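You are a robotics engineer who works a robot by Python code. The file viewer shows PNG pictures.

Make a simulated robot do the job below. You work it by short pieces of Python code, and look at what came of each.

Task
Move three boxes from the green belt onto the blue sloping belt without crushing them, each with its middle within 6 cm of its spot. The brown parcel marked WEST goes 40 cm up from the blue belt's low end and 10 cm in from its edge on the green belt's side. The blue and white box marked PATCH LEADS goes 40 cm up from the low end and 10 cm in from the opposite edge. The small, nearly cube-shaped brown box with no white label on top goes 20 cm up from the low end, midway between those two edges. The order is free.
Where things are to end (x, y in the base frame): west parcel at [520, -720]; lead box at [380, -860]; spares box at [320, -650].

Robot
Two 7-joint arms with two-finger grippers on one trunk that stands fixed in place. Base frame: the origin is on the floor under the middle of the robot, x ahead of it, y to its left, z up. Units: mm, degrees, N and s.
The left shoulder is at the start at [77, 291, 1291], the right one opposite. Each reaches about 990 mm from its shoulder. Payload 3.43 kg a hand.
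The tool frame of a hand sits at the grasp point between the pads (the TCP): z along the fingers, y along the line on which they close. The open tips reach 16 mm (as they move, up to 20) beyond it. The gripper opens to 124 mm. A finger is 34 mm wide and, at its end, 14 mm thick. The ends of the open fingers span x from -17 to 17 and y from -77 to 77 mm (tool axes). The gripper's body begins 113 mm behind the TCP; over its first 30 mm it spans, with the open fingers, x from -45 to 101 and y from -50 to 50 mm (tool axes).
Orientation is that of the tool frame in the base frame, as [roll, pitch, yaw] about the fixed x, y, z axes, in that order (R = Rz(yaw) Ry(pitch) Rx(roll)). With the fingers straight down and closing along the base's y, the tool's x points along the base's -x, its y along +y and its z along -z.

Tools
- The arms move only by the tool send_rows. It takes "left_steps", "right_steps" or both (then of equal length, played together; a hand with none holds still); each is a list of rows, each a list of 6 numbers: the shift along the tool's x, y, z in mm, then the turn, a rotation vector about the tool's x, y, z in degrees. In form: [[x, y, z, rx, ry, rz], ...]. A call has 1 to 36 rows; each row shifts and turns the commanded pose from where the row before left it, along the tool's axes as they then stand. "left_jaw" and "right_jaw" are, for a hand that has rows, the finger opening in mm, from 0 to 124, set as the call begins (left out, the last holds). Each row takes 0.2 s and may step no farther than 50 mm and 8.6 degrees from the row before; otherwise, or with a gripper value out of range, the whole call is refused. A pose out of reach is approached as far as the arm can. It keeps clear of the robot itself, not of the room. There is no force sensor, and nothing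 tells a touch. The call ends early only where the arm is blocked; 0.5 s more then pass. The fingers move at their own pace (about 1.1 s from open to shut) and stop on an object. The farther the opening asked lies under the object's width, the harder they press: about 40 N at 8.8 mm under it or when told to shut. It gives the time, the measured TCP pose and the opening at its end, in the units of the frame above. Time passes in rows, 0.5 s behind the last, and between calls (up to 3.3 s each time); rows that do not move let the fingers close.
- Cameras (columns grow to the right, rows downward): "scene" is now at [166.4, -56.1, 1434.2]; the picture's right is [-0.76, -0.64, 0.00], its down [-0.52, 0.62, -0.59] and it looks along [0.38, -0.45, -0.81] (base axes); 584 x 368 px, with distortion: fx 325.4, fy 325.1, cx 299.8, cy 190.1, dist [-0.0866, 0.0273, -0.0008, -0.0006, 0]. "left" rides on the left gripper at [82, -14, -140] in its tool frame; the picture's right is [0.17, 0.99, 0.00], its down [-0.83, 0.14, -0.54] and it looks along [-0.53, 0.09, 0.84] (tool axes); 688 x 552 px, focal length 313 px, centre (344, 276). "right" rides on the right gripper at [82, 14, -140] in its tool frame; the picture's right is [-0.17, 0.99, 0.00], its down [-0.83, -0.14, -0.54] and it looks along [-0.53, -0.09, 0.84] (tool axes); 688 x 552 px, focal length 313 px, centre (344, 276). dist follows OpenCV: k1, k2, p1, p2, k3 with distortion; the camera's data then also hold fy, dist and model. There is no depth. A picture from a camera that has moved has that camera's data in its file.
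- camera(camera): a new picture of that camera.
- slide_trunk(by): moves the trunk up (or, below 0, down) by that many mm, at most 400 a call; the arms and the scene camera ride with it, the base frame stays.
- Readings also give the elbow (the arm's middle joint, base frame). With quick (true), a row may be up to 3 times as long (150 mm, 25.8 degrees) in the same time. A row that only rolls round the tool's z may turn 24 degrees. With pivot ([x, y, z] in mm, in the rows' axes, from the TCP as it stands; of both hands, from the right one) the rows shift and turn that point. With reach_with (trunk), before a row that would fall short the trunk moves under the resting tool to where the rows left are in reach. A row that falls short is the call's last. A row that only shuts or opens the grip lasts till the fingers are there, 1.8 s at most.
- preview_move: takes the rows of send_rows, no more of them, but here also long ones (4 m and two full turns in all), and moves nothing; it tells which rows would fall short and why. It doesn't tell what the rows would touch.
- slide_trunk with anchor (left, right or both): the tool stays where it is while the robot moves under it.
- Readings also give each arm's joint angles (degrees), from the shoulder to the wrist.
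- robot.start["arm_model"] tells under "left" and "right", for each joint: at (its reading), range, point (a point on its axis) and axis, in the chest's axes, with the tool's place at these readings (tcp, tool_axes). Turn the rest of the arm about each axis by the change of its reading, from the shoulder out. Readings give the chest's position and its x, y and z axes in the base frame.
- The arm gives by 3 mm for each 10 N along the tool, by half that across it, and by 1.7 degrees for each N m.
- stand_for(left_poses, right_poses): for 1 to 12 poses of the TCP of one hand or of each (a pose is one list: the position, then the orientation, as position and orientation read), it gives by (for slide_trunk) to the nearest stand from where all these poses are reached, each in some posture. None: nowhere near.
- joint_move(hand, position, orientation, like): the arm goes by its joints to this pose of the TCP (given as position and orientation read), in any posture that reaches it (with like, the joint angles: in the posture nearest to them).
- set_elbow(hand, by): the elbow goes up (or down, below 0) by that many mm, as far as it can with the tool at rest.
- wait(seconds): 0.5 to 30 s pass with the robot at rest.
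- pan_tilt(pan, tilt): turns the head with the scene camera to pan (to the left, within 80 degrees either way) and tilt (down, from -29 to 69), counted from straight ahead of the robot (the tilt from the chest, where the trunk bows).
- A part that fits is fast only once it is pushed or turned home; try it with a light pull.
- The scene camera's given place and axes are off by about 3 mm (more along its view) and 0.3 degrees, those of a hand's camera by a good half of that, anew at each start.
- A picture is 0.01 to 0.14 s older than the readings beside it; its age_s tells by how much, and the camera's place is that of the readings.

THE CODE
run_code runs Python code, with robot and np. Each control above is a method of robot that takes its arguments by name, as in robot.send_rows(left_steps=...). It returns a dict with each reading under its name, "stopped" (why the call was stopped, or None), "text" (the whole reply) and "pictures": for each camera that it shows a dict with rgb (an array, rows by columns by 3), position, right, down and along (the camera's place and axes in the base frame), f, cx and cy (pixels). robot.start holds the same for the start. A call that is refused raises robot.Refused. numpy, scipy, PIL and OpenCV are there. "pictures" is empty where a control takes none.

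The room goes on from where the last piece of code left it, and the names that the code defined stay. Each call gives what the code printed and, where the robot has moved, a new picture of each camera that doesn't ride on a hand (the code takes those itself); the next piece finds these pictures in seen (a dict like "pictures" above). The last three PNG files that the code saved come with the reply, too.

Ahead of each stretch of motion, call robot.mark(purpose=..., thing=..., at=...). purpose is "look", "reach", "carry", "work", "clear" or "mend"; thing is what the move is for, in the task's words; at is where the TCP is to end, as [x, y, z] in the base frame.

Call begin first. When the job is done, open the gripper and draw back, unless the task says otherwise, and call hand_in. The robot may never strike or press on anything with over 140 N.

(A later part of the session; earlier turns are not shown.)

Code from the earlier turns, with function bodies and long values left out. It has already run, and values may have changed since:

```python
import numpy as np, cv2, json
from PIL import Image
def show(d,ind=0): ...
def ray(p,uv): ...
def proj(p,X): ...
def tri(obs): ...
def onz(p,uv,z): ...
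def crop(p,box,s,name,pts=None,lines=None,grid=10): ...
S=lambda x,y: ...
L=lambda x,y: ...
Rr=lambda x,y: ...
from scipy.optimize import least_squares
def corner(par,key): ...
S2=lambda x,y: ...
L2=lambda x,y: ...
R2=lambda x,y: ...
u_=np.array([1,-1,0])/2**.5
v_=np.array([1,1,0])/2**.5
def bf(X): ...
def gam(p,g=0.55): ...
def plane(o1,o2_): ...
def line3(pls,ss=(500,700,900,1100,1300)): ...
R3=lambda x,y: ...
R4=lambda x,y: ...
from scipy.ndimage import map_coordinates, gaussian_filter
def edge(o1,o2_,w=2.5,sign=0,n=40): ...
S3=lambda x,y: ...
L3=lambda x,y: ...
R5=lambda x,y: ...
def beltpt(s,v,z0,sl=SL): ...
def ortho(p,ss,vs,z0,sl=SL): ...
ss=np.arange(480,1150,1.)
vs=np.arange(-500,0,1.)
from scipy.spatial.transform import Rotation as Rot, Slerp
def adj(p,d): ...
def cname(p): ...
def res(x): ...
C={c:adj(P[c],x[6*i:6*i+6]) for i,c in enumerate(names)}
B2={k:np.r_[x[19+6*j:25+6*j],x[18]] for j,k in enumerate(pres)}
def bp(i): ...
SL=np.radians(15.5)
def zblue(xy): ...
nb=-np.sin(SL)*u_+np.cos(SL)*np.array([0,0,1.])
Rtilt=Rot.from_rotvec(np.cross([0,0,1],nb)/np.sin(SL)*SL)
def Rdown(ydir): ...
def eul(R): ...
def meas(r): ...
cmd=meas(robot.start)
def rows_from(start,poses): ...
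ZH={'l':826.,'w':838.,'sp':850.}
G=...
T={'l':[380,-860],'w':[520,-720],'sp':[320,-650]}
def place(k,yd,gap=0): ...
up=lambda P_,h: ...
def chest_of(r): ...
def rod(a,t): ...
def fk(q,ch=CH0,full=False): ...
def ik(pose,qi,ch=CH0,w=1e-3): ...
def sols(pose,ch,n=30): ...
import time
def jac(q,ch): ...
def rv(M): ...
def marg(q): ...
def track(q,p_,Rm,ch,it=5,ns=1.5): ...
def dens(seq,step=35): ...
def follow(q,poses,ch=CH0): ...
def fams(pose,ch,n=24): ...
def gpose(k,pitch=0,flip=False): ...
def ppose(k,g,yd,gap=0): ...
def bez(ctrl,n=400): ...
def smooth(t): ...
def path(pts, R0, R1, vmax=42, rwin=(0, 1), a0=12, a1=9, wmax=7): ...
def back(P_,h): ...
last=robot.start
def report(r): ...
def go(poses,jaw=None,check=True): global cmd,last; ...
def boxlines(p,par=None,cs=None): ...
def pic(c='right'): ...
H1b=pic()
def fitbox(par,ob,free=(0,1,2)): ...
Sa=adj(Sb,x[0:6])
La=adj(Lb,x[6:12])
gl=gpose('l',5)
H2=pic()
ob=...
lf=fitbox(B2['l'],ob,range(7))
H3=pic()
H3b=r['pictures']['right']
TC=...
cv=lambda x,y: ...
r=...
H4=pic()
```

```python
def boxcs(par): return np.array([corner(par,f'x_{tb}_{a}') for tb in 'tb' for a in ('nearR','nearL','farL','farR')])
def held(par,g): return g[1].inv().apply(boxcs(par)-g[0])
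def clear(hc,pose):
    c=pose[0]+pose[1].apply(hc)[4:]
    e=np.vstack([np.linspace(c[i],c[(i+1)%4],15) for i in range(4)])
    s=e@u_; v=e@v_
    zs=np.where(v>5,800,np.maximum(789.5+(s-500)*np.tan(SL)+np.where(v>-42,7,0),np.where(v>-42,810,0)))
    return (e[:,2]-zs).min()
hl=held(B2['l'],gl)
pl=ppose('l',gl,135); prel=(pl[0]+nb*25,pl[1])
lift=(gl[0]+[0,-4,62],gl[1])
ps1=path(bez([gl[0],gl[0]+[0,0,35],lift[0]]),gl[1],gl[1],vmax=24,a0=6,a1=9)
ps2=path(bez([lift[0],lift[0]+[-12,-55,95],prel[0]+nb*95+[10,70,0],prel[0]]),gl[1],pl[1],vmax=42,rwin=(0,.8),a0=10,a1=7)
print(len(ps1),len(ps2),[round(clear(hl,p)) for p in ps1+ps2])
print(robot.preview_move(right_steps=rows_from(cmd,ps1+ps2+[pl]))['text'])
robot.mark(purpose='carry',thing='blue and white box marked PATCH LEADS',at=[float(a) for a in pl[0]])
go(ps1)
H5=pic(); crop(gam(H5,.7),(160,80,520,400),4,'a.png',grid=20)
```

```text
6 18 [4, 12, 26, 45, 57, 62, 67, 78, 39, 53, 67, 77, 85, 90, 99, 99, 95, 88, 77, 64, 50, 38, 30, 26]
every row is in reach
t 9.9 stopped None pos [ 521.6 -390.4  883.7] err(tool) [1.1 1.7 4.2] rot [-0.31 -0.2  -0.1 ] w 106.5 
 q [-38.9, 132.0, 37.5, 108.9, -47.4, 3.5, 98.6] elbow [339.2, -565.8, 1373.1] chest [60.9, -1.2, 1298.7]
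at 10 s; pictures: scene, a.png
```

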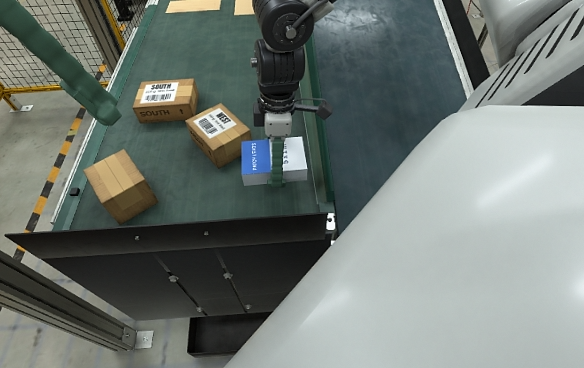

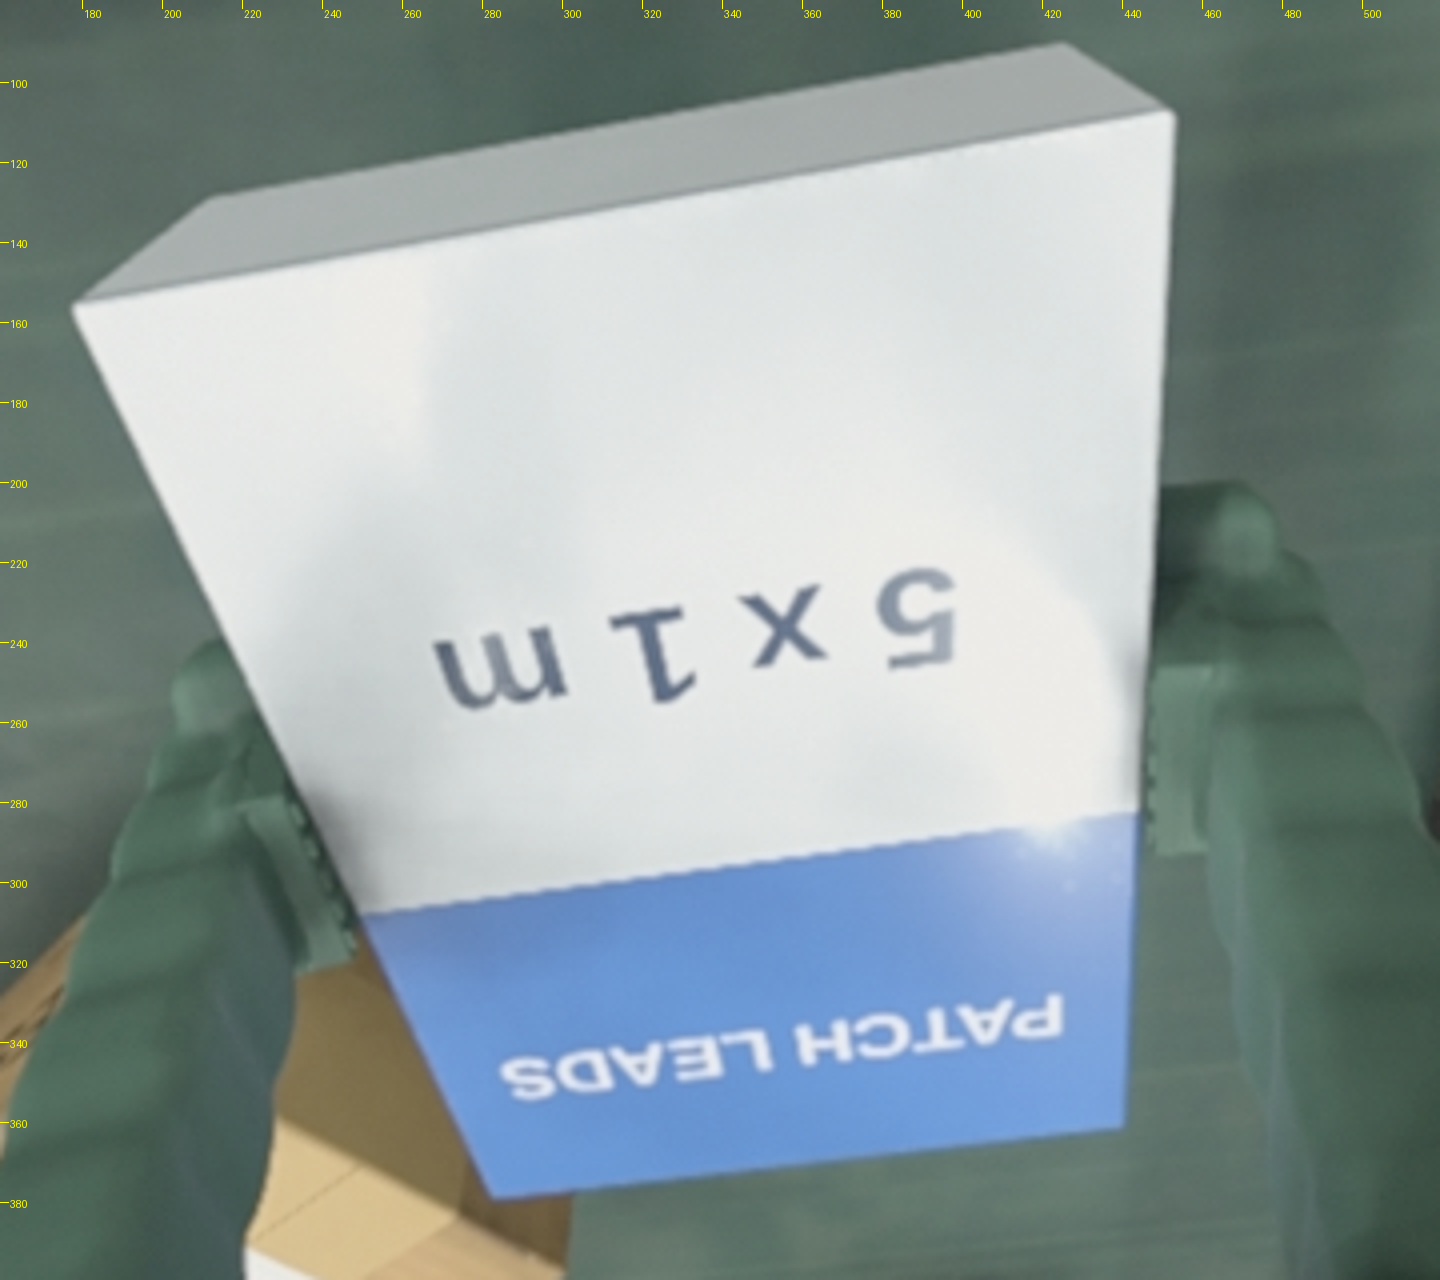

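```python
go(ps2)
H6=pic(); S6=pic('scene')
c=boxcs(B2['l']); 
cs_now=cmd[0]+cmd[1].apply(hl)
def gridl(p,z0=789.5):
    out=[]
    for v in (-40,-440):
        uv=proj(p,beltpt(np.linspace(700,1150,10),np.full(10,v),z0,SL))-.5
        out+=list(zip(uv[:-1],uv[1:]))
    return out
crop(gam(H6,.7),(0,0,688,552),2,'a.png',lines=boxlines(H6,cs=cs_now)+gridl(H6),grid=50)
crop(gam(S6,.7),(260,0,520,200),5,'b.png',grid=20)
```

```text
t 16.4 stopped None pos [ 374.6 -854.8  943.1] err(tool) [ 0.3 -0.4  1.7] rot [-0.18 -0.05 -0.26] w 106.5 
 q [-39.8, 81.2, 65.7, 73.7, -71.1, -3.2, 18.8] elbow [52.9, -675.3, 1271.2] chest [60.2, 0.4, 1303.2]
at 16 s; pictures: scene, a.png, b.png
```

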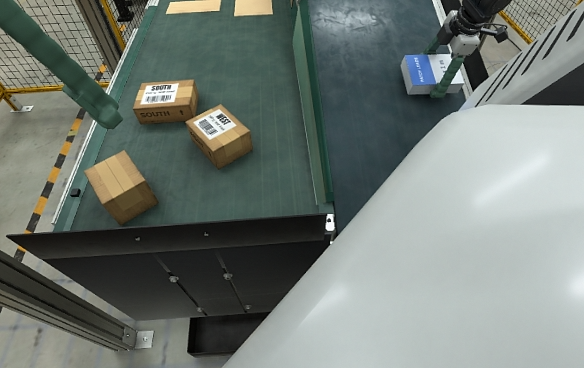

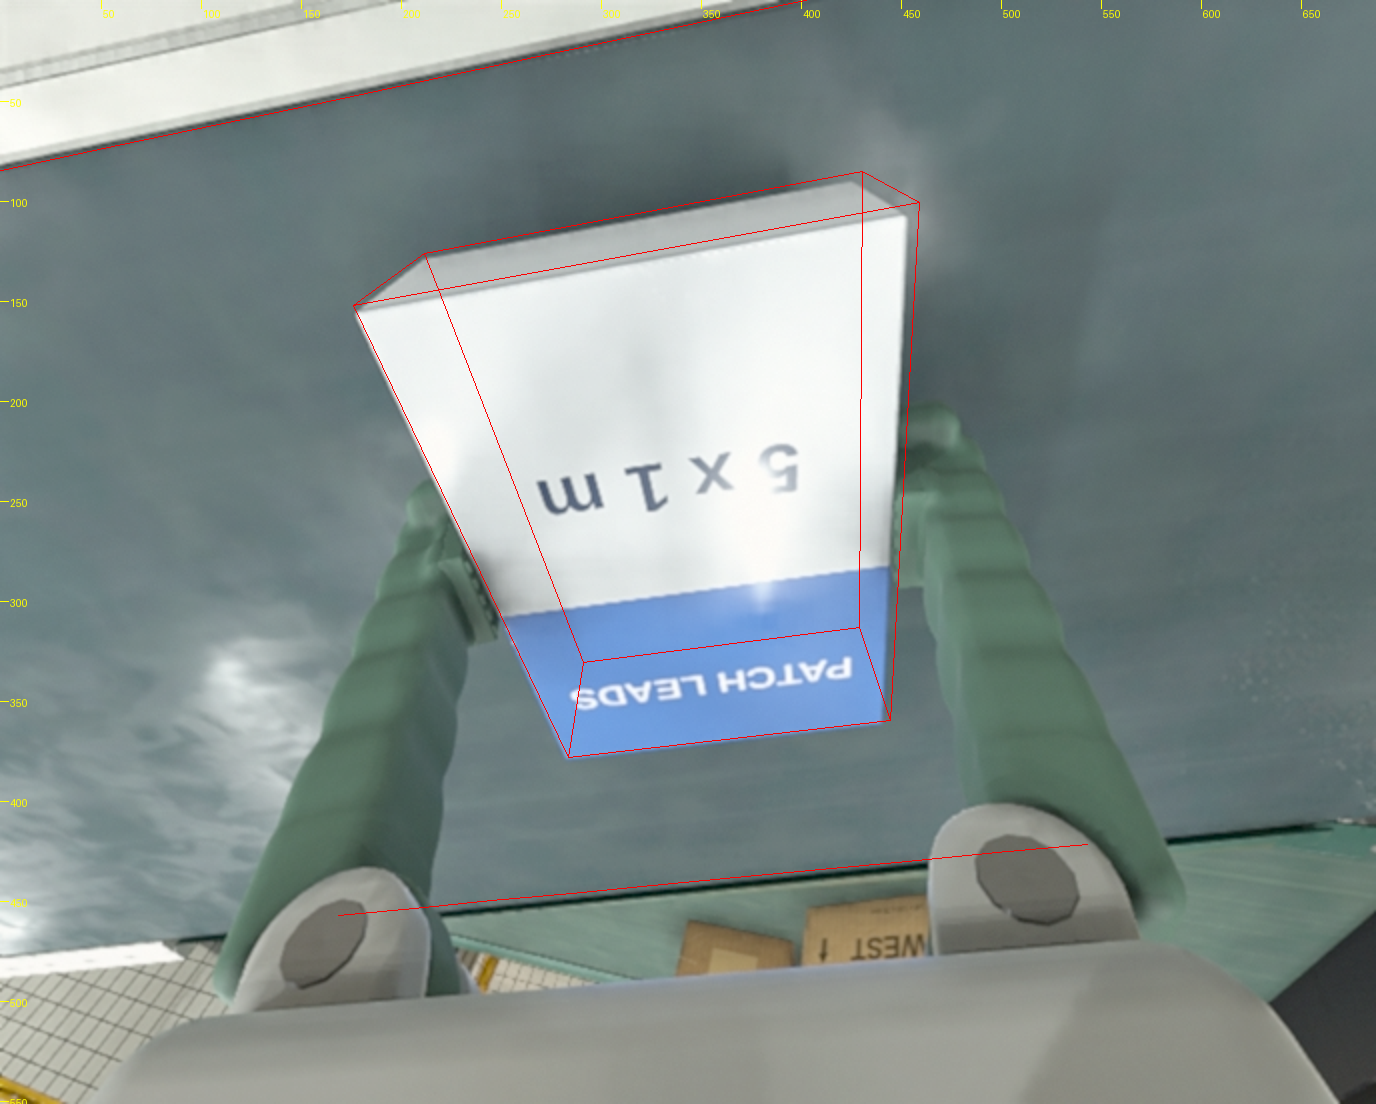

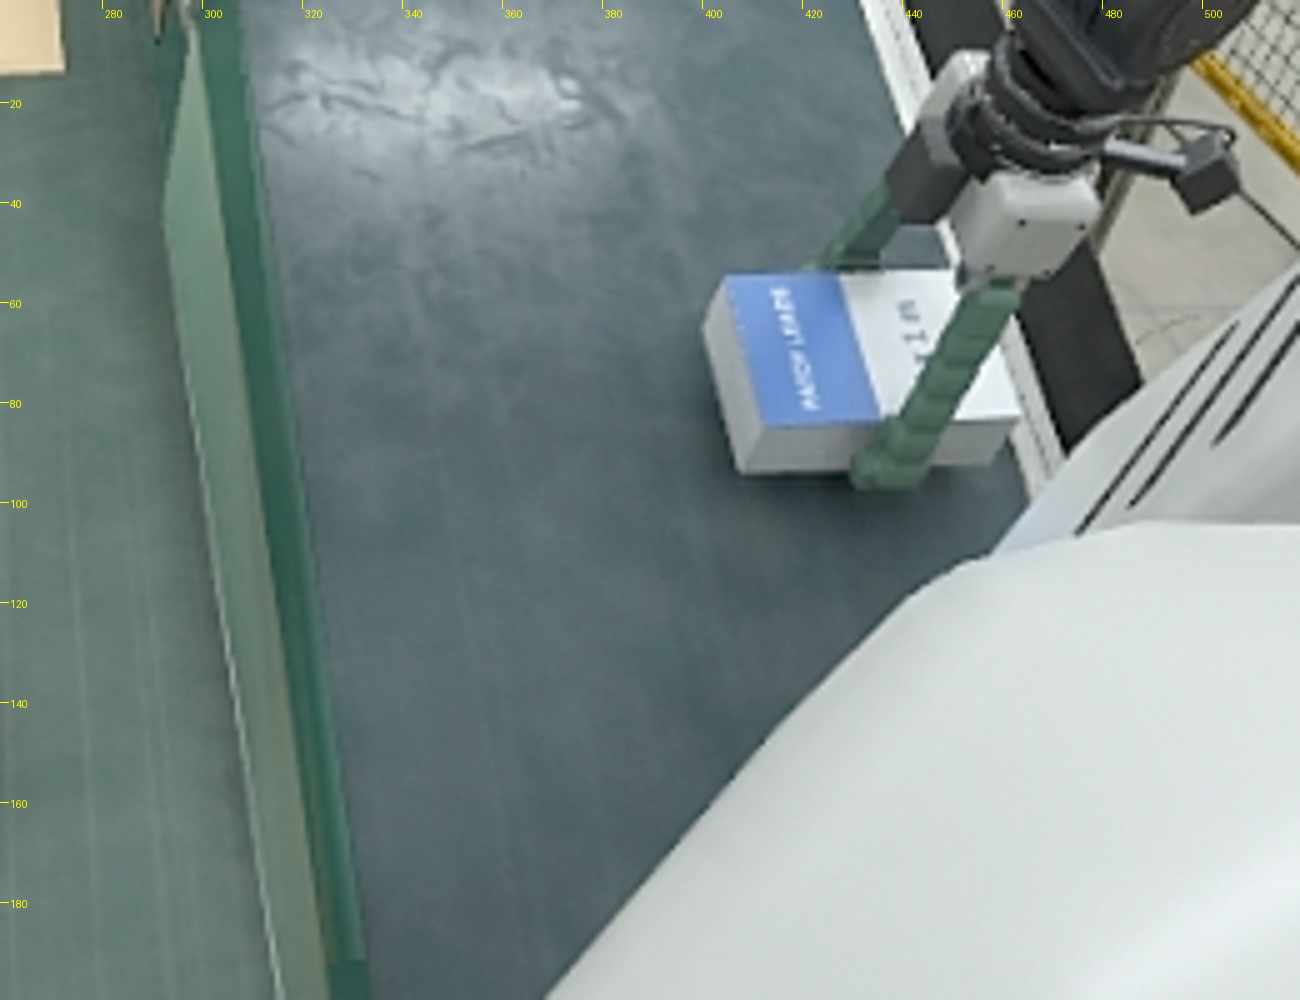

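```python
Hn=lambda x_,y_:(H6,np.array([x_/2,y_/2]))
e1=edge(Hn(0,163),Hn(780,1),w=2); e0=edge((C['right'],np.array([378/7,0.])),(C['right'],np.array([8/7,940/7]))); es=edge((C['scene'],S2(820,0)[1]),(C['scene'],S2(1001,543)[1]))
line3([e1,e0],(700,877,1000)); line3([e1,es],(700,877,1000))
print('model',[round(zblue(u_*s),1) for s in (700,877,1000)])
for ref in ('right','scene'):
  for (s0,s1,v0,v1) in [(930,1000,-425,-340),(760,820,-420,-330),(700,790,-400,-250),(960,1040,-400,-300)]:
    best=[]
    for z0 in np.arange(778,802,.5):
        a=bp(ortho(C[ref],np.arange(s0-10,s1+10,1.),np.arange(v0-10,v1+10,1.),z0))[10:-10,10:-10]
        b=bp(ortho(H6,np.arange(s0-10,s1+10,1.),np.arange(v0-10,v1+10,1.),z0))[10:-10,10:-10]
        best.append((np.corrcoef(a.ravel(),b.ravel())[0,1].round(2),z0))
    m=max(best); sm=(s0+s1)/2
    print(ref,(s0,s1,v0,v1),m[0],'z',round(m[1]+(sm-500)*np.tan(np.radians(15.6)),1),'model',round(zblue(u_*sm),1))
ims=[ortho(p_,ss,vs,789) for p_ in (C['scene'],C['right'],H6)]
out=np.hstack([np.clip(128+14*(gaussian_filter(np.nan_to_num(i),1.5)-gaussian_filter(np.nan_to_num(i),10)),0,255)[::-1,::-1] for i in ims])
Image.fromarray(out.astype(np.uint8)).save('a.png')
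```

```text
edge rms 0.03 40
  edge rms 0.02 40
  edge rms 0.07 40
[[ 700.  -440.3  850.4]
 [ 877.  -440.6  900.4]
 [1000.  -440.8  935.2]] slope 15.78
[[ 700.  -440.4  847.5]
 [ 877.  -440.7  896.3]
 [1000.  -441.   930.3]] slope 15.43
model [np.float64(845.0), np.float64(894.1), np.float64(928.2)]
right (930, 1000, -425, -340) 0.01 z 913.3 model 918.5
right (760, 820, -420, -330) 0.18 z 882.5 model 869.9
right (700, 790, -400, -250) -0.07 z 846.4 model 857.4
right (960, 1040, -400, -300) 0.09 z 935.6 model 928.2
scene (930, 1000, -425, -340) 0.11 z 923.3 model 918.5
scene (760, 820, -420, -330) 0.02 z 861.0 model 869.9
scene (700, 790, -400, -250) 0.02 z 866.9 model 857.4
scene (960, 1040, -400, -300) 0.1 z 934.1 model 928.2
at 16 s; pictures: a.png
```

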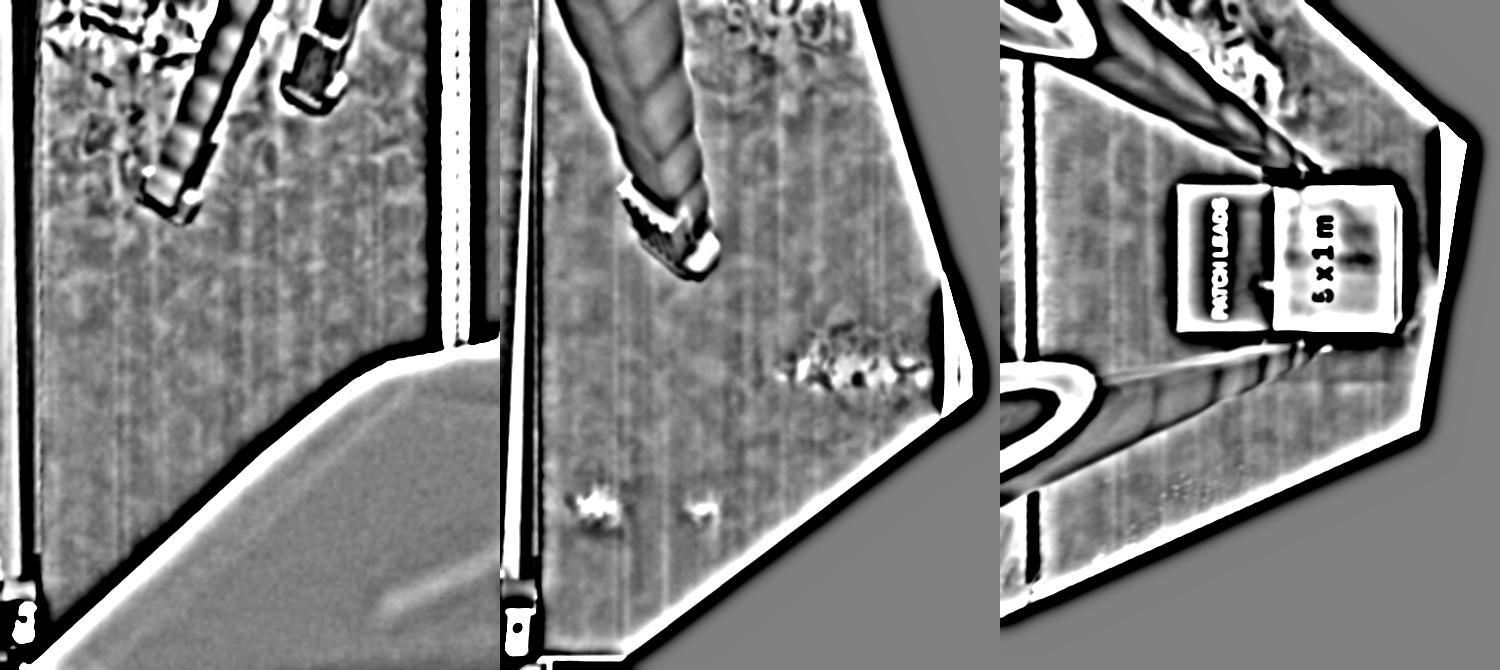

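```python
for ref in ('right','scene'):
  for (s0,s1,v0,v1) in [(830,940,-150,-70),(800,900,-155,-110),(725,775,-400,-320),(690,745,-330,-250)]:
    best=[]
    for z0 in np.arange(778,802,.5):
        a=bp(ortho(C[ref],np.arange(s0-5,s1+5,1.),np.arange(v0-5,v1+5,1.),z0))[5:-5,5:-5]
        b=bp(ortho(H6,np.arange(s0-5,s1+5,1.),np.arange(v0-5,v1+5,1.),z0))[5:-5,5:-5]
        best.append((np.corrcoef(a.ravel(),b.ravel())[0,1].round(2),z0))
    m=max(best); sm=(s0+s1)/2
    print(ref,(s0,s1,v0,v1),m[0],'z',round(m[1]+(sm-500)*np.tan(np.radians(15.6)),1),'model',round(zblue(u_*sm),1))
```

```text
right (830, 940, -150, -70) 0.51 z 899.0 model 896.3
right (800, 900, -155, -110) 0.58 z 888.7 model 886.6
right (725, 775, -400, -320) 0.06 z 856.3 model 858.8
right (690, 745, -330, -250) 0.61 z 851.2 model 849.8
scene (830, 940, -150, -70) 0.71 z 898.0 model 896.3
scene (800, 900, -155, -110) 0.78 z 888.2 model 886.6
scene (725, 775, -400, -320) 0.3 z 853.3 model 858.8
scene (690, 745, -330, -250) -0.06 z 851.7 model 849.8
at 16 s; pictures: none, as the robot has not moved
```

```python
def zblue(xy): return 791+(np.array([*xy[:2],0])@u_-500)*np.tan(SL)
p_m=meas(last)[0]; print('height of TCP over belt',(p_m[2]-zblue(p_m))*np.cos(SL))
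tgt=(cmd[0]-nb*22.5,cmd[1])
robot.mark(purpose='carry',thing='blue and white box marked PATCH LEADS',at=[float(a) for a in tgt[0]])
go(path(np.linspace(cmd[0],tgt[0],30),cmd[1],cmd[1],vmax=9,a0=5,a1=2.5))
p_m=meas(last)[0]; print('height of TCP over belt',(p_m[2]-zblue(p_m))*np.cos(SL))
H7=pic(); S7=pic('scene')
crop(gam(H7,.7),(160,60,520,400),4,'a.png',grid=20)
crop(gam(S7,.7),(380,30,490,120),10,'b.png',grid=20)
```

```text
height of TCP over belt 47.872496073504955
t 17.8 stopped None pos [ 377.1 -857.8  919.7] err(tool) [0.7 2.1 2.7] rot [-0.07 -0.03 -0.16] w 106.5 
 q [-40.8, 82.4, 61.1, 72.3, -66.0, -1.0, 19.3] elbow [58.6, -678.6, 1270.5] chest [60.0, 0.5, 1303.2]
height of TCP over belt 24.28423009487299
at 18 s; pictures: scene, a.png, b.png
```

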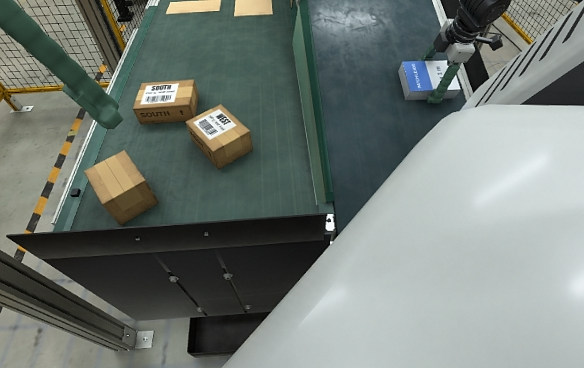

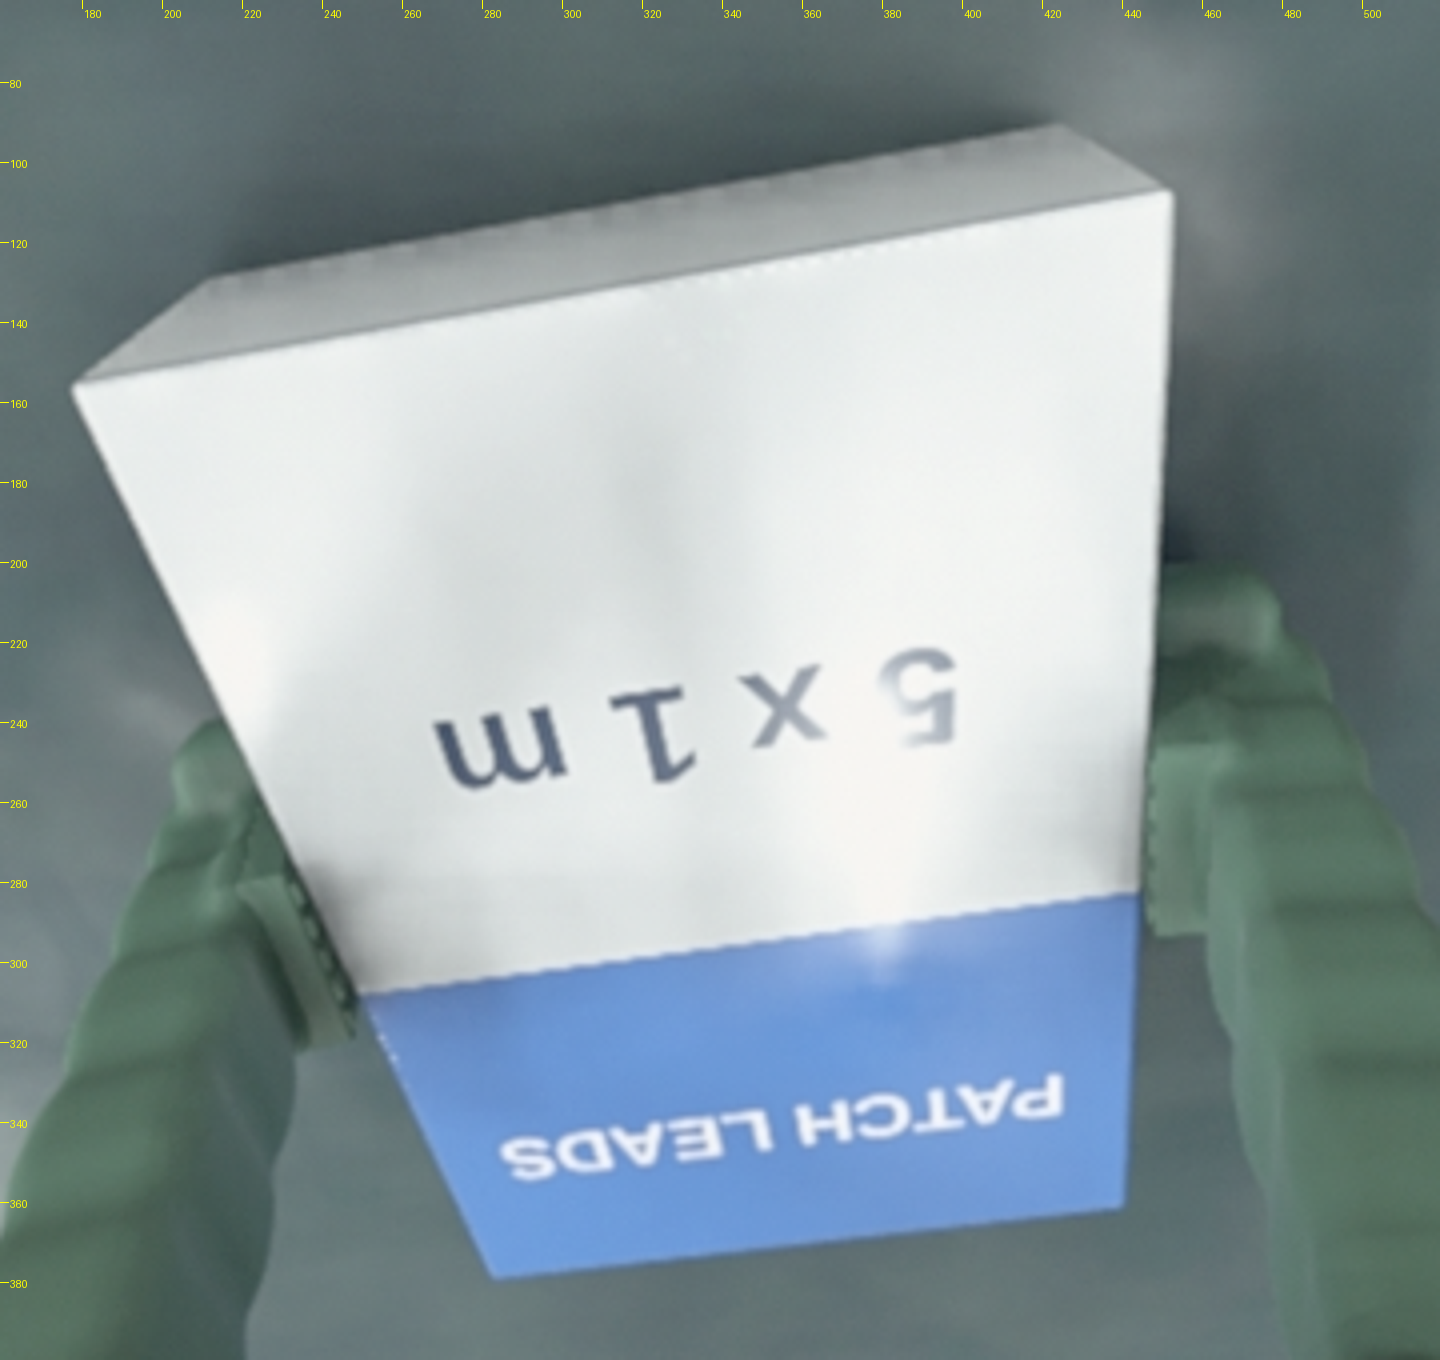

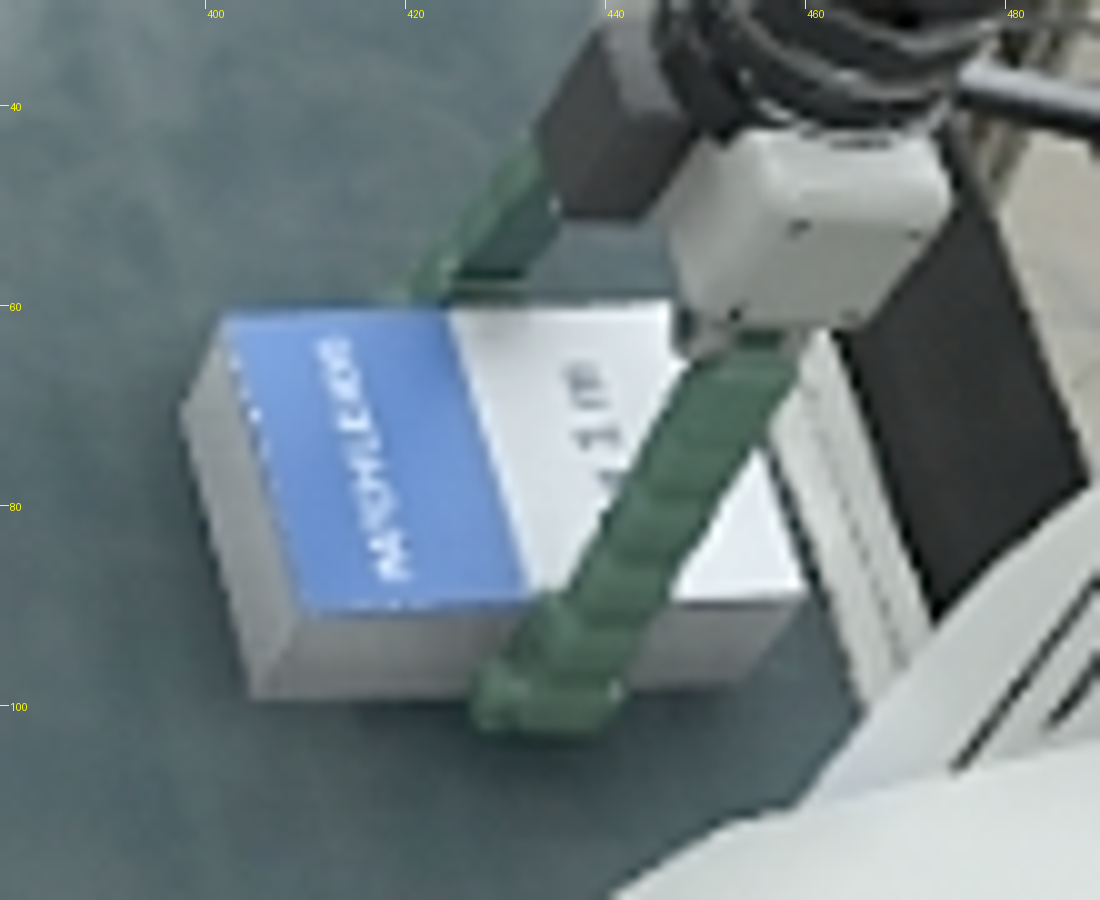

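```python
CH=chest_of(last); qn=np.array(last['right_joint angles'])
ZH['w']=845.; ZH['sp']=862.
G['w']=(np.array([*B2['w'][:2],ZH['w']]),Rdown(B2['w'][2]+90)); G['sp']=(np.array([*B2['sp'][:2],ZH['sp']]),Rdown(B2['sp'][2]+90))
gw=gpose('w',12); endw=up(gw,150)
qe,e,_=track(np.array([114,33,-112,62,-58,0,132.]),endw[0],endw[1].as_matrix(),CH,it=80,ns=1); print(qe.round(0),e)
def lin(qa,qb,ch=CH):
    o=[fk(qa+(qb-qa)*t,ch,True) for t in np.linspace(0,1,21)]
    p=np.array([a[0] for a in o]); d=p[-1]-p[0]; d/=np.linalg.norm(d); r=p-p[0]; dev=np.linalg.norm(r-np.outer(r@d,d),axis=1).max()
    tilt=max(np.degrees(np.arccos(-a[1][2,2])) for a in o)
    return dict(dev=round(dev),zmin=round(p[:,2].min()),zmax=round(p[:,2].max()),len=round(np.linalg.norm(np.diff(p,axis=0),axis=1).sum()),tilt=round(tilt),elb=round(min(a[2][3][2] for a in o))),p
ret=(cmd[0]+nb*90,cmd[1])
for f in (0,.2,.4,.6):
    mid=(ret[0]+(endw[0]-ret[0])*f+[0,0,30],Slerp([0,1],Rot.concatenate([ret[1],endw[1]]))(f))
    Q,E,EL=follow(qn,dens([cmd,ret,mid]),CH)
    print(f,mid[0].round(0),Q[-1].round(0),E.max().round(1),lin(Q[-1],qe)[0])
    # other postures on the self-motion at this pose
    for q in fams(mid,CH,16): print('     ',q.round(0),lin(q,qe)[0])
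```

```text
[ 134.   34. -121.   72.  -65.   11.  138.] 3.4457731507161975e-13
0 [ 361. -841. 1040.] [-66.  79. 104.  79. -84.  -3.  22.] 0.0 {'dev': 286, 'zmin': 759, 'zmax': 1040, 'len': 1034, 'tilt': 38, 'elb': 1080}
      [-66.  79. 104.  79. -84.  -3.  22.] {'dev': 286, 'zmin': 759, 'zmax': 1040, 'len': 1034, 'tilt': 38, 'elb': 1080}
      [ 57. 110. -47.  85. -59.  15.  34.] {'dev': 163, 'zmin': 855, 'zmax': 1040, 'len': 702, 'tilt': 20, 'elb': 1241}
      [  6. 135. -58.  91.  10.  28.  71.] {'dev': 302, 'zmin': 733, 'zmax': 1040, 'len': 1006, 'tilt': 24, 'elb': 1211}
      [151.  36. 101.  84.  63.  13. 100.] {'dev': 1062, 'zmin': 995, 'zmax': 2041, 'len': 3073, 'tilt': 160, 'elb': 1372}
0.2 [ 434. -752. 1037.] [-66.  86. 103.  92. -84.  -5.  52.] 5.9 {'dev': 267, 'zmin': 783, 'zmax': 1034, 'len': 941, 'tilt': 36, 'elb': 1094}
      [ 32. 113. -24.  96. -54.  13.  63.] {'dev': 194, 'zmin': 834, 'zmax': 1037, 'len': 678, 'tilt': 23, 'elb': 1219}
      [148.  21. 107.  95.  59.  11. 116.] {'dev': 1072, 'zmin': 995, 'zmax': 2033, 'len': 3104, 'tilt': 155, 'elb': 1372}
0.4 [ 506. -662. 1034.] [-28.  99.  60.  95. -82.  -3.  79.] 5.4 {'dev': 223, 'zmin': 820, 'zmax': 1034, 'len': 767, 'tilt': 29, 'elb': 1149}
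      [  6. 121.  -4. 100. -47.  13.  92.] {'dev': 216, 'zmin': 818, 'zmax': 1034, 'len': 737, 'tilt': 25, 'elb': 1207}
      [147.   9. 114.  99.  56.  10. 137.] {'dev': 1080, 'zmin': 995, 'zmax': 2029, 'len': 3138, 'tilt': 153, 'elb': 1372}
0.6 [ 578. -573. 1031.] [-33. 114.  58.  94. -75.   2. 104.] 0.5 {'dev': 225, 'zmin': 818, 'zmax': 1036, 'len': 869, 'tilt': 27, 'elb': 1170}
      [150.   1. 126.  98.  47.  14. 158.] {'dev': 1081, 'zmin': 995, 'zmax': 2028, 'len': 3221, 'tilt': 149, 'elb': 1372}
      [-13. 126.  22.  97. -54.  12. 112.] {'dev': 221, 'zmin': 820, 'zmax': 1039, 'len': 858, 'tilt': 26, 'elb': 1197}
      [ 148.   65. -124.   94.  -74.    2.  104.] {'dev': 20, 'zmin': 995, 'zmax': 1031, 'len': 238, 'tilt': 13, 'elb': 1371}
at 18 s; pictures: none, as the robot has not moved
```

```python
gs=gpose('sp',15)
def ok(seq):
    t=robot.preview_move(right_steps=rows_from(cmd,seq))['text']; return t
ret=(cmd[0]+nb*55,cmd[1])
print(ok([ret,up(gw,120),gw]))
print(ok([ret,up(gw,120),gw,up(gw,120),up(gs,100),gs]))
t0=time.time(); found=[]
for via in ([450,-720,1020],[520,-720,1030],[420,-650,1000],[560,-620,1020],[480,-820,1040]):
  for tilt in (15,30,45):
    for hd in (-45,-80,-10):
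        a=np.radians(hd); ax=np.array([np.sin(a),-np.cos(a),0])
        Rv=Rot.from_rotvec(ax*np.radians(tilt))*Rdown(115)
        t=ok([ret,(np.array(via,float),Rv),up(gw,120),gw,up(gw,120),up(gs,100),gs])
        print(via,tilt,hd,t[:110])
print(time.time()-t0)
```

```text
every row is in reach
right hand would fall short: row 5, 6 (row 5: joint 2 at its end (1 is at the shoulder); short by 228.0 mm and 3.0 degrees; another posture of the arm reaches the last pose; with reach_with the robot looks for a place from which the rows are in reach)
[450, -720, 1020] 15 -45 right hand would fall short: row 2, 3, 6, 7 (row 2: joint 1, 5 at its end (1 is at the shoulder); short by 31.
[450, -720, 1020] 15 -80 right hand would fall short: row 2, 3, 6, 7 (row 2: joint 1, 5 at its end (1 is at the shoulder); short by 78.
[450, -720, 1020] 15 -10 right hand would fall short: row 6, 7 (row 6: joint 2 at its end (1 is at the shoulder); short by 229.0 mm and
[450, -720, 1020] 30 -45 right hand would fall short: row 6, 7 (row 6: joint 2 at its end (1 is at the shoulder); short by 229.0 mm and
[450, -720, 1020] 30 -80 right hand would fall short: row 2, 3, 4, 6, 7 (row 2: joint 1, 5 at its end (1 is at the shoulder); short by 
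[450, -720, 1020] 30 -10 right hand would fall short: row 6, 7 (row 6: joint 2 at its end (1 is at the shoulder); short by 229.0 mm and
[450, -720, 1020] 45 -45 right hand would fall short: row 6, 7 (row 6: joint 2 at its end (1 is at the shoulder); short by 228.0 mm and
[450, -720, 1020] 45 -80 right hand would fall short: row 2, 3, 4, 5, 6, 7 (row 2: joint 1, 5 at its end (1 is at the shoulder); short 
[450, -720, 1020] 45 -10 right hand would fall short: row 6, 7 (row 6: joint 2 at its end (1 is at the shoulder); short by 228.0 mm and
[520, -720, 1030] 15 -45 right hand would fall short: row 6, 7 (row 6: joint 2 at its end (1 is at the shoulder); short by 229.0 mm and
[520, -720, 1030] 15 -80 right hand would fall short: row 6, 7 (row 6: joint 2 at its end (1 is at the shoulder); short by 229.0 mm and
[520, -720, 1030] 15 -10 right hand would fall short: row 6, 7 (row 6: joint 2 at its end (1 is at the shoulder); short by 229.0 mm and
[520, -720, 1030] 30 -45 right hand would fall short: row 6, 7 (row 6: joint 2 at its end (1 is at the shoulder); short by 229.0 mm and
[520, -720, 1030] 30 -80 right hand would fall short: row 6, 7 (row 6: joint 2 at its end (1 is at the shoulder); short by 229.0 mm and
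[520, -720, 1030] 30 -10 right hand would fall short: row 6, 7 (row 6: joint 2 at its end (1 is at the shoulder); short by 229.0 mm and
[520, -720, 1030] 45 -45 right hand would fall short: row 6, 7 (row 6: joint 2 at its end (1 is at the shoulder); short by 229.0 mm and
[520, -720, 1030] 45 -80 right hand would fall short: row 6, 7 (row 6: joint 2 at its end (1 is at the shoulder); short by 229.0 mm and
[520, -720, 1030] 45 -10 right hand would fall short: row 6, 7 (row 6: joint 2 at its end (1 is at the shoulder); short by 229.0 mm and
[420, -650, 1000] 15 -45 right hand would fall short: row 2, 3, 6, 7 (row 2: joint 1, 5 at its end (1 is at the shoulder); short by 31.
[420, -650, 1000] 15 -80 right hand would fall short: row 2, 3, 6, 7 (row 2: joint 1, 5 at its end (1 is at the shoulder); short by 94.
[420, -650, 1000] 15 -10 right hand would fall short: row 6, 7 (row 6: joint 2 at its end (1 is at the shoulder); short by 229.0 mm and
[420, -650, 1000] 30 -45 right hand would fall short: row 6, 7 (row 6: joint 1, 2, 5 at its end (1 is at the shoulder); short by 223.0 
[420, -650, 1000] 30 -80 right hand would fall short: row 2, 3, 4, 6, 7 (row 2: joint 1, 5 at its end (1 is at the shoulder); short by 
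[420, -650, 1000] 30 -10 right hand would fall short: row 6, 7 (row 6: joint 2 at its end (1 is at the shoulder); short by 229.0 mm and
[420, -650, 1000] 45 -45 right hand would fall short: row 6, 7 (row 6: joint 2 at its end (1 is at the shoulder); short by 228.0 mm and
[420, -650, 1000] 45 -80 right hand would fall short: row 2, 3, 4, 5, 6, 7 (row 2: joint 1, 5 at its end (1 is at the shoulder); short 
[420, -650, 1000] 45 -10 right hand would fall short: row 6, 7 (row 6: joint 2 at its end (1 is at the shoulder); short by 229.0 mm and
[560, -620, 1020] 15 -45 right hand would fall short: row 6, 7 (row 6: joint 2 at its end (1 is at the shoulder); short by 229.0 mm and
[560, -620, 1020] 15 -80 right hand would fall short: row 6, 7 (row 6: joint 2 at its end (1 is at the shoulder); short by 229.0 mm and
[560, -620, 1020] 15 -10 right hand would fall short: row 6, 7 (row 6: joint 2 at its end (1 is at the shoulder); short by 229.0 mm and
[560, -620, 1020] 30 -45 right hand would fall short: row 6, 7 (row 6: joint 2 at its end (1 is at the shoulder); short by 229.0 mm and
[560, -620, 1020] 30 -80 right hand would fall short: row 6, 7 (row 6: joint 2 at its end (1 is at the shoulder); short by 229.0 mm and
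[560, -620, 1020] 30 -10 right hand would fall short: row 6, 7 (row 6: joint 1, 2, 5 at its end (1 is at the shoulder); short by 223.0 
[560, -620, 1020] 45 -45 right hand would fall short: row 6, 7 (row 6: joint 2 at its end (1 is at the shoulder); short by 228.0 mm and
[560, -620, 1020] 45 -80 right hand would fall short: row 6, 7 (row 6: joint 2 at its end (1 is at the shoulder); short by 227.0 mm and
[560, -620, 1020] 45 -10 right hand would fall short: row 6, 7 (row 6: joint 2 at its end (1 is at the shoulder); short by 229.0 mm and
[480, -820, 1040] 15 -45 right hand would fall short: row 6, 7 (row 6: joint 2 at its end (1 is at the shoulder); short by 229.0 mm and
[480, -820, 1040] 15 -80 right hand would fall short: row 6, 7 (row 6: joint 2 at its end (1 is at the shoulder); short by 229.0 mm and
[480, -820, 1040] 15 -10 right hand would fall short: row 6, 7 (row 6: joint 2 at its end (1 is at the shoulder); short by 229.0 mm and
[480, -820, 1040] 30 -45 right hand would fall short: row 6, 7 (row 6: joint 2 at its end (1 is at the shoulder); short by 229.0 mm and
[480, -820, 1040] 30 -80 right hand would fall short: row 6, 7 (row 6: joint 2 at its end (1 is at the shoulder); short by 227.0 mm and
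[480, -820, 1040] 30 -10 right hand would fall short: row 6, 7 (row 6: joint 2 at its end (1 is at the shoulder); short by 228.0 mm and
[480, -820, 1040] 45 -45 right hand would fall short: row 6, 7 (row 6: joint 2 at its end (1 is at the shoulder); short by 230.0 mm and
[480, -820, 1040] 45 -80 right hand would fall short: row 6, 7 (row 6: joint 2 at its end (1 is at the shoulder); short by 230.0 mm and
[480, -820, 1040] 45 -10 right hand would fall short: row 6, 7 (row 6: joint 2 at its end (1 is at the shoulder); short by 230.0 mm and
30.095080614089966
at 18 s; pictures: scene
```

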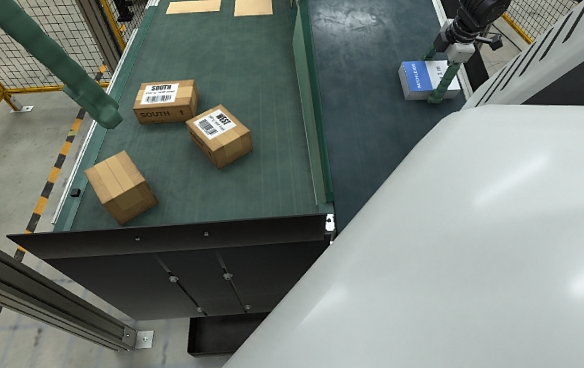

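```python
def setG(k,pitch,depth):
    par=B2[k]; t=np.radians(par[2]); hd=np.array([np.cos(t),np.sin(t),0])
    ZH[k]=par[5]-depth
    G[k]=(np.array([*par[:2],ZH[k]])+hd*19*np.sin(np.radians(pitch)),Rdown(par[2]+90))
    return gpose(k,pitch)
def placeP(k,g,yd,gap=0):
    # rigid move of the box onto its spot
    par=B2[k]; h=par[5]-800
    base=np.array([*T[k],0.])-np.array([*nb[:2],0])*h/2; base[2]=zblue(base)
    D=Rtilt*Rdown(yd)*G[k][1].inv()
    return base+nb*gap+D.apply(g[0]-[par[0],par[1],800]),D*g[1]
gw=setG('w',16,26.5); prew=back(gw,66)
ret=(cmd[0]+nb*50+v_*4,cmd[1])
psA=[cmd]+path(np.linspace(cmd[0],ret[0],30),cmd[1],cmd[1],vmax=24,a0=7,a1=12)
psB=path(bez([ret[0],ret[0]+nb*65+[60,70,0],back(gw,170)[0]+[-20,-60,0],prew[0]]),ret[1],gw[1],vmax=44,rwin=(.05,.9),a0=12,a1=8)
pw=placeP('w',gw,135)
print(len(psA),len(psB)); print(np.array([bf(p) for p,R in psB]))
t=ok(psA+psB+[gw,up(gw,110),(pw[0]+nb*70,pw[1]),pw]); print(t)
assert t.startswith('every')
robot.mark(purpose='clear',thing='blue and white box marked PATCH LEADS',at=[float(a) for a in ret[0]])
go(psA,jaw=124)
H8=pic(); crop(gam(H8,.7),(0,0,688,552),2,'a.png',grid=50)
```

```text
6 18
[[ 859.7 -329.6  974.7]
 [ 855.9 -312.9  982.5]
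 [ 850.1 -283.9  991.4]
 [ 842.8 -243.5  998.7]
 [ 835.6 -200.4 1002.8]
 [ 828.8 -157.1 1004.2]
 [ 822.3 -113.7 1003.6]
 [ 816.1  -71.6 1001.3]
 [ 810.3  -30.1  997.3]
 [ 804.4   12.6  991.4]
 [ 798.7   55.4  983.5]
 [ 793.3   97.7  973.2]
 [ 788.2  138.6  960.1]
 [ 784.3  172.2  945.8]
 [ 781.6  197.1  931.4]
 [ 780.   213.5  918.6]
 [ 779.2  222.4  909.3]
 [ 779.   225.5  905.3]]
every row is in reach
t 19.8 stopped None pos [ 371.1 -846.6  970.3] err(tool) [0.9 0.3 0.7] rot [-0.07 -0.03 -0.16] w 123.4 
 q [-36.7, 79.7, 69.6, 76.3, -77.4, -6.3, 19.5] elbow [48.2, -674.9, 1266.6] chest [60.0, 0.7, 1303.2]
at 20 s; pictures: scene, a.png
```

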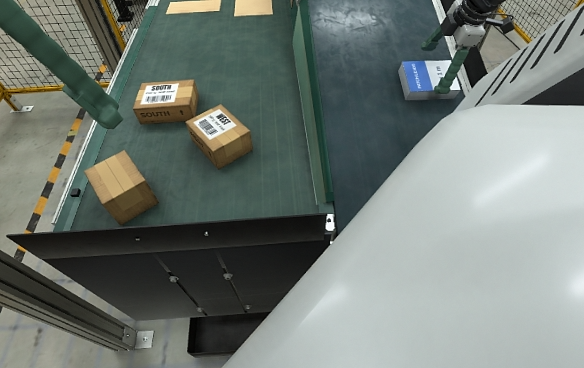

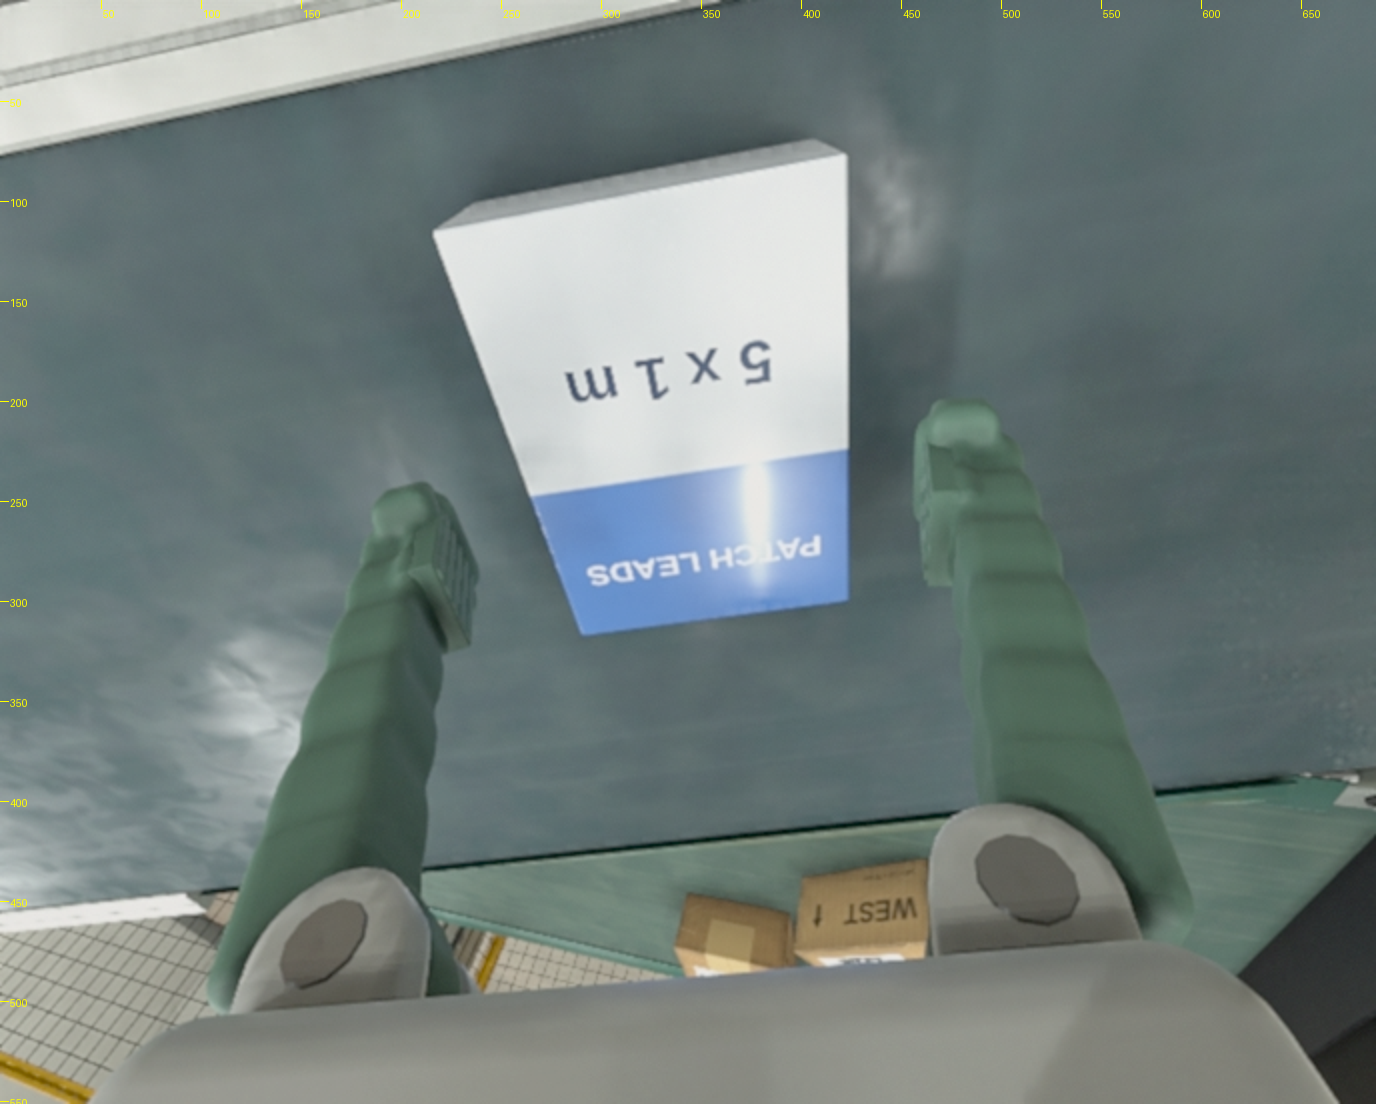

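```python
def onblue(p,uv,h):
    o,d=ray(p,uv); p0=500*u_+[0,0,791.]+nb*h; return o+d*((p0-o)@nb)/(d@nb)
c=np.array([onblue(H8,np.array(a)/2,38.7) for a in [(432,232),(847,154),(849,600),(582,635)]])
print('sides',np.linalg.norm(c-np.roll(c,-1,0),axis=1).round(1),'middle',(c.mean(0)-nb*19.5).round(1))
robot.mark(purpose='reach',thing='brown parcel marked WEST',at=[float(a) for a in gw[0]])
go(psB)
H9=pic(); crop(gam(H9,.8),(0,0,688,552),2,'a.png',lines=boxlines(H9,B2['w'])+boxlines(H9,B2['s']),grid=50)
```

```text
sides [100.2 139.7 100.3 140.1] middle [ 381.3 -858.2  915.3]
t 23.8 stopped None pos [ 710.6 -392.9  903. ] err(tool) [ 0.1 -1.4  2.4] rot [-0.12  0.2  -0.06] w 123.4 
 q [-58.0, 141.4, 66.2, 76.6, -59.7, -3.7, 138.5] elbow [396.1, -508.6, 1305.4] chest [59.5, 0.4, 1301.5]
at 24 s; pictures: scene, a.png
```

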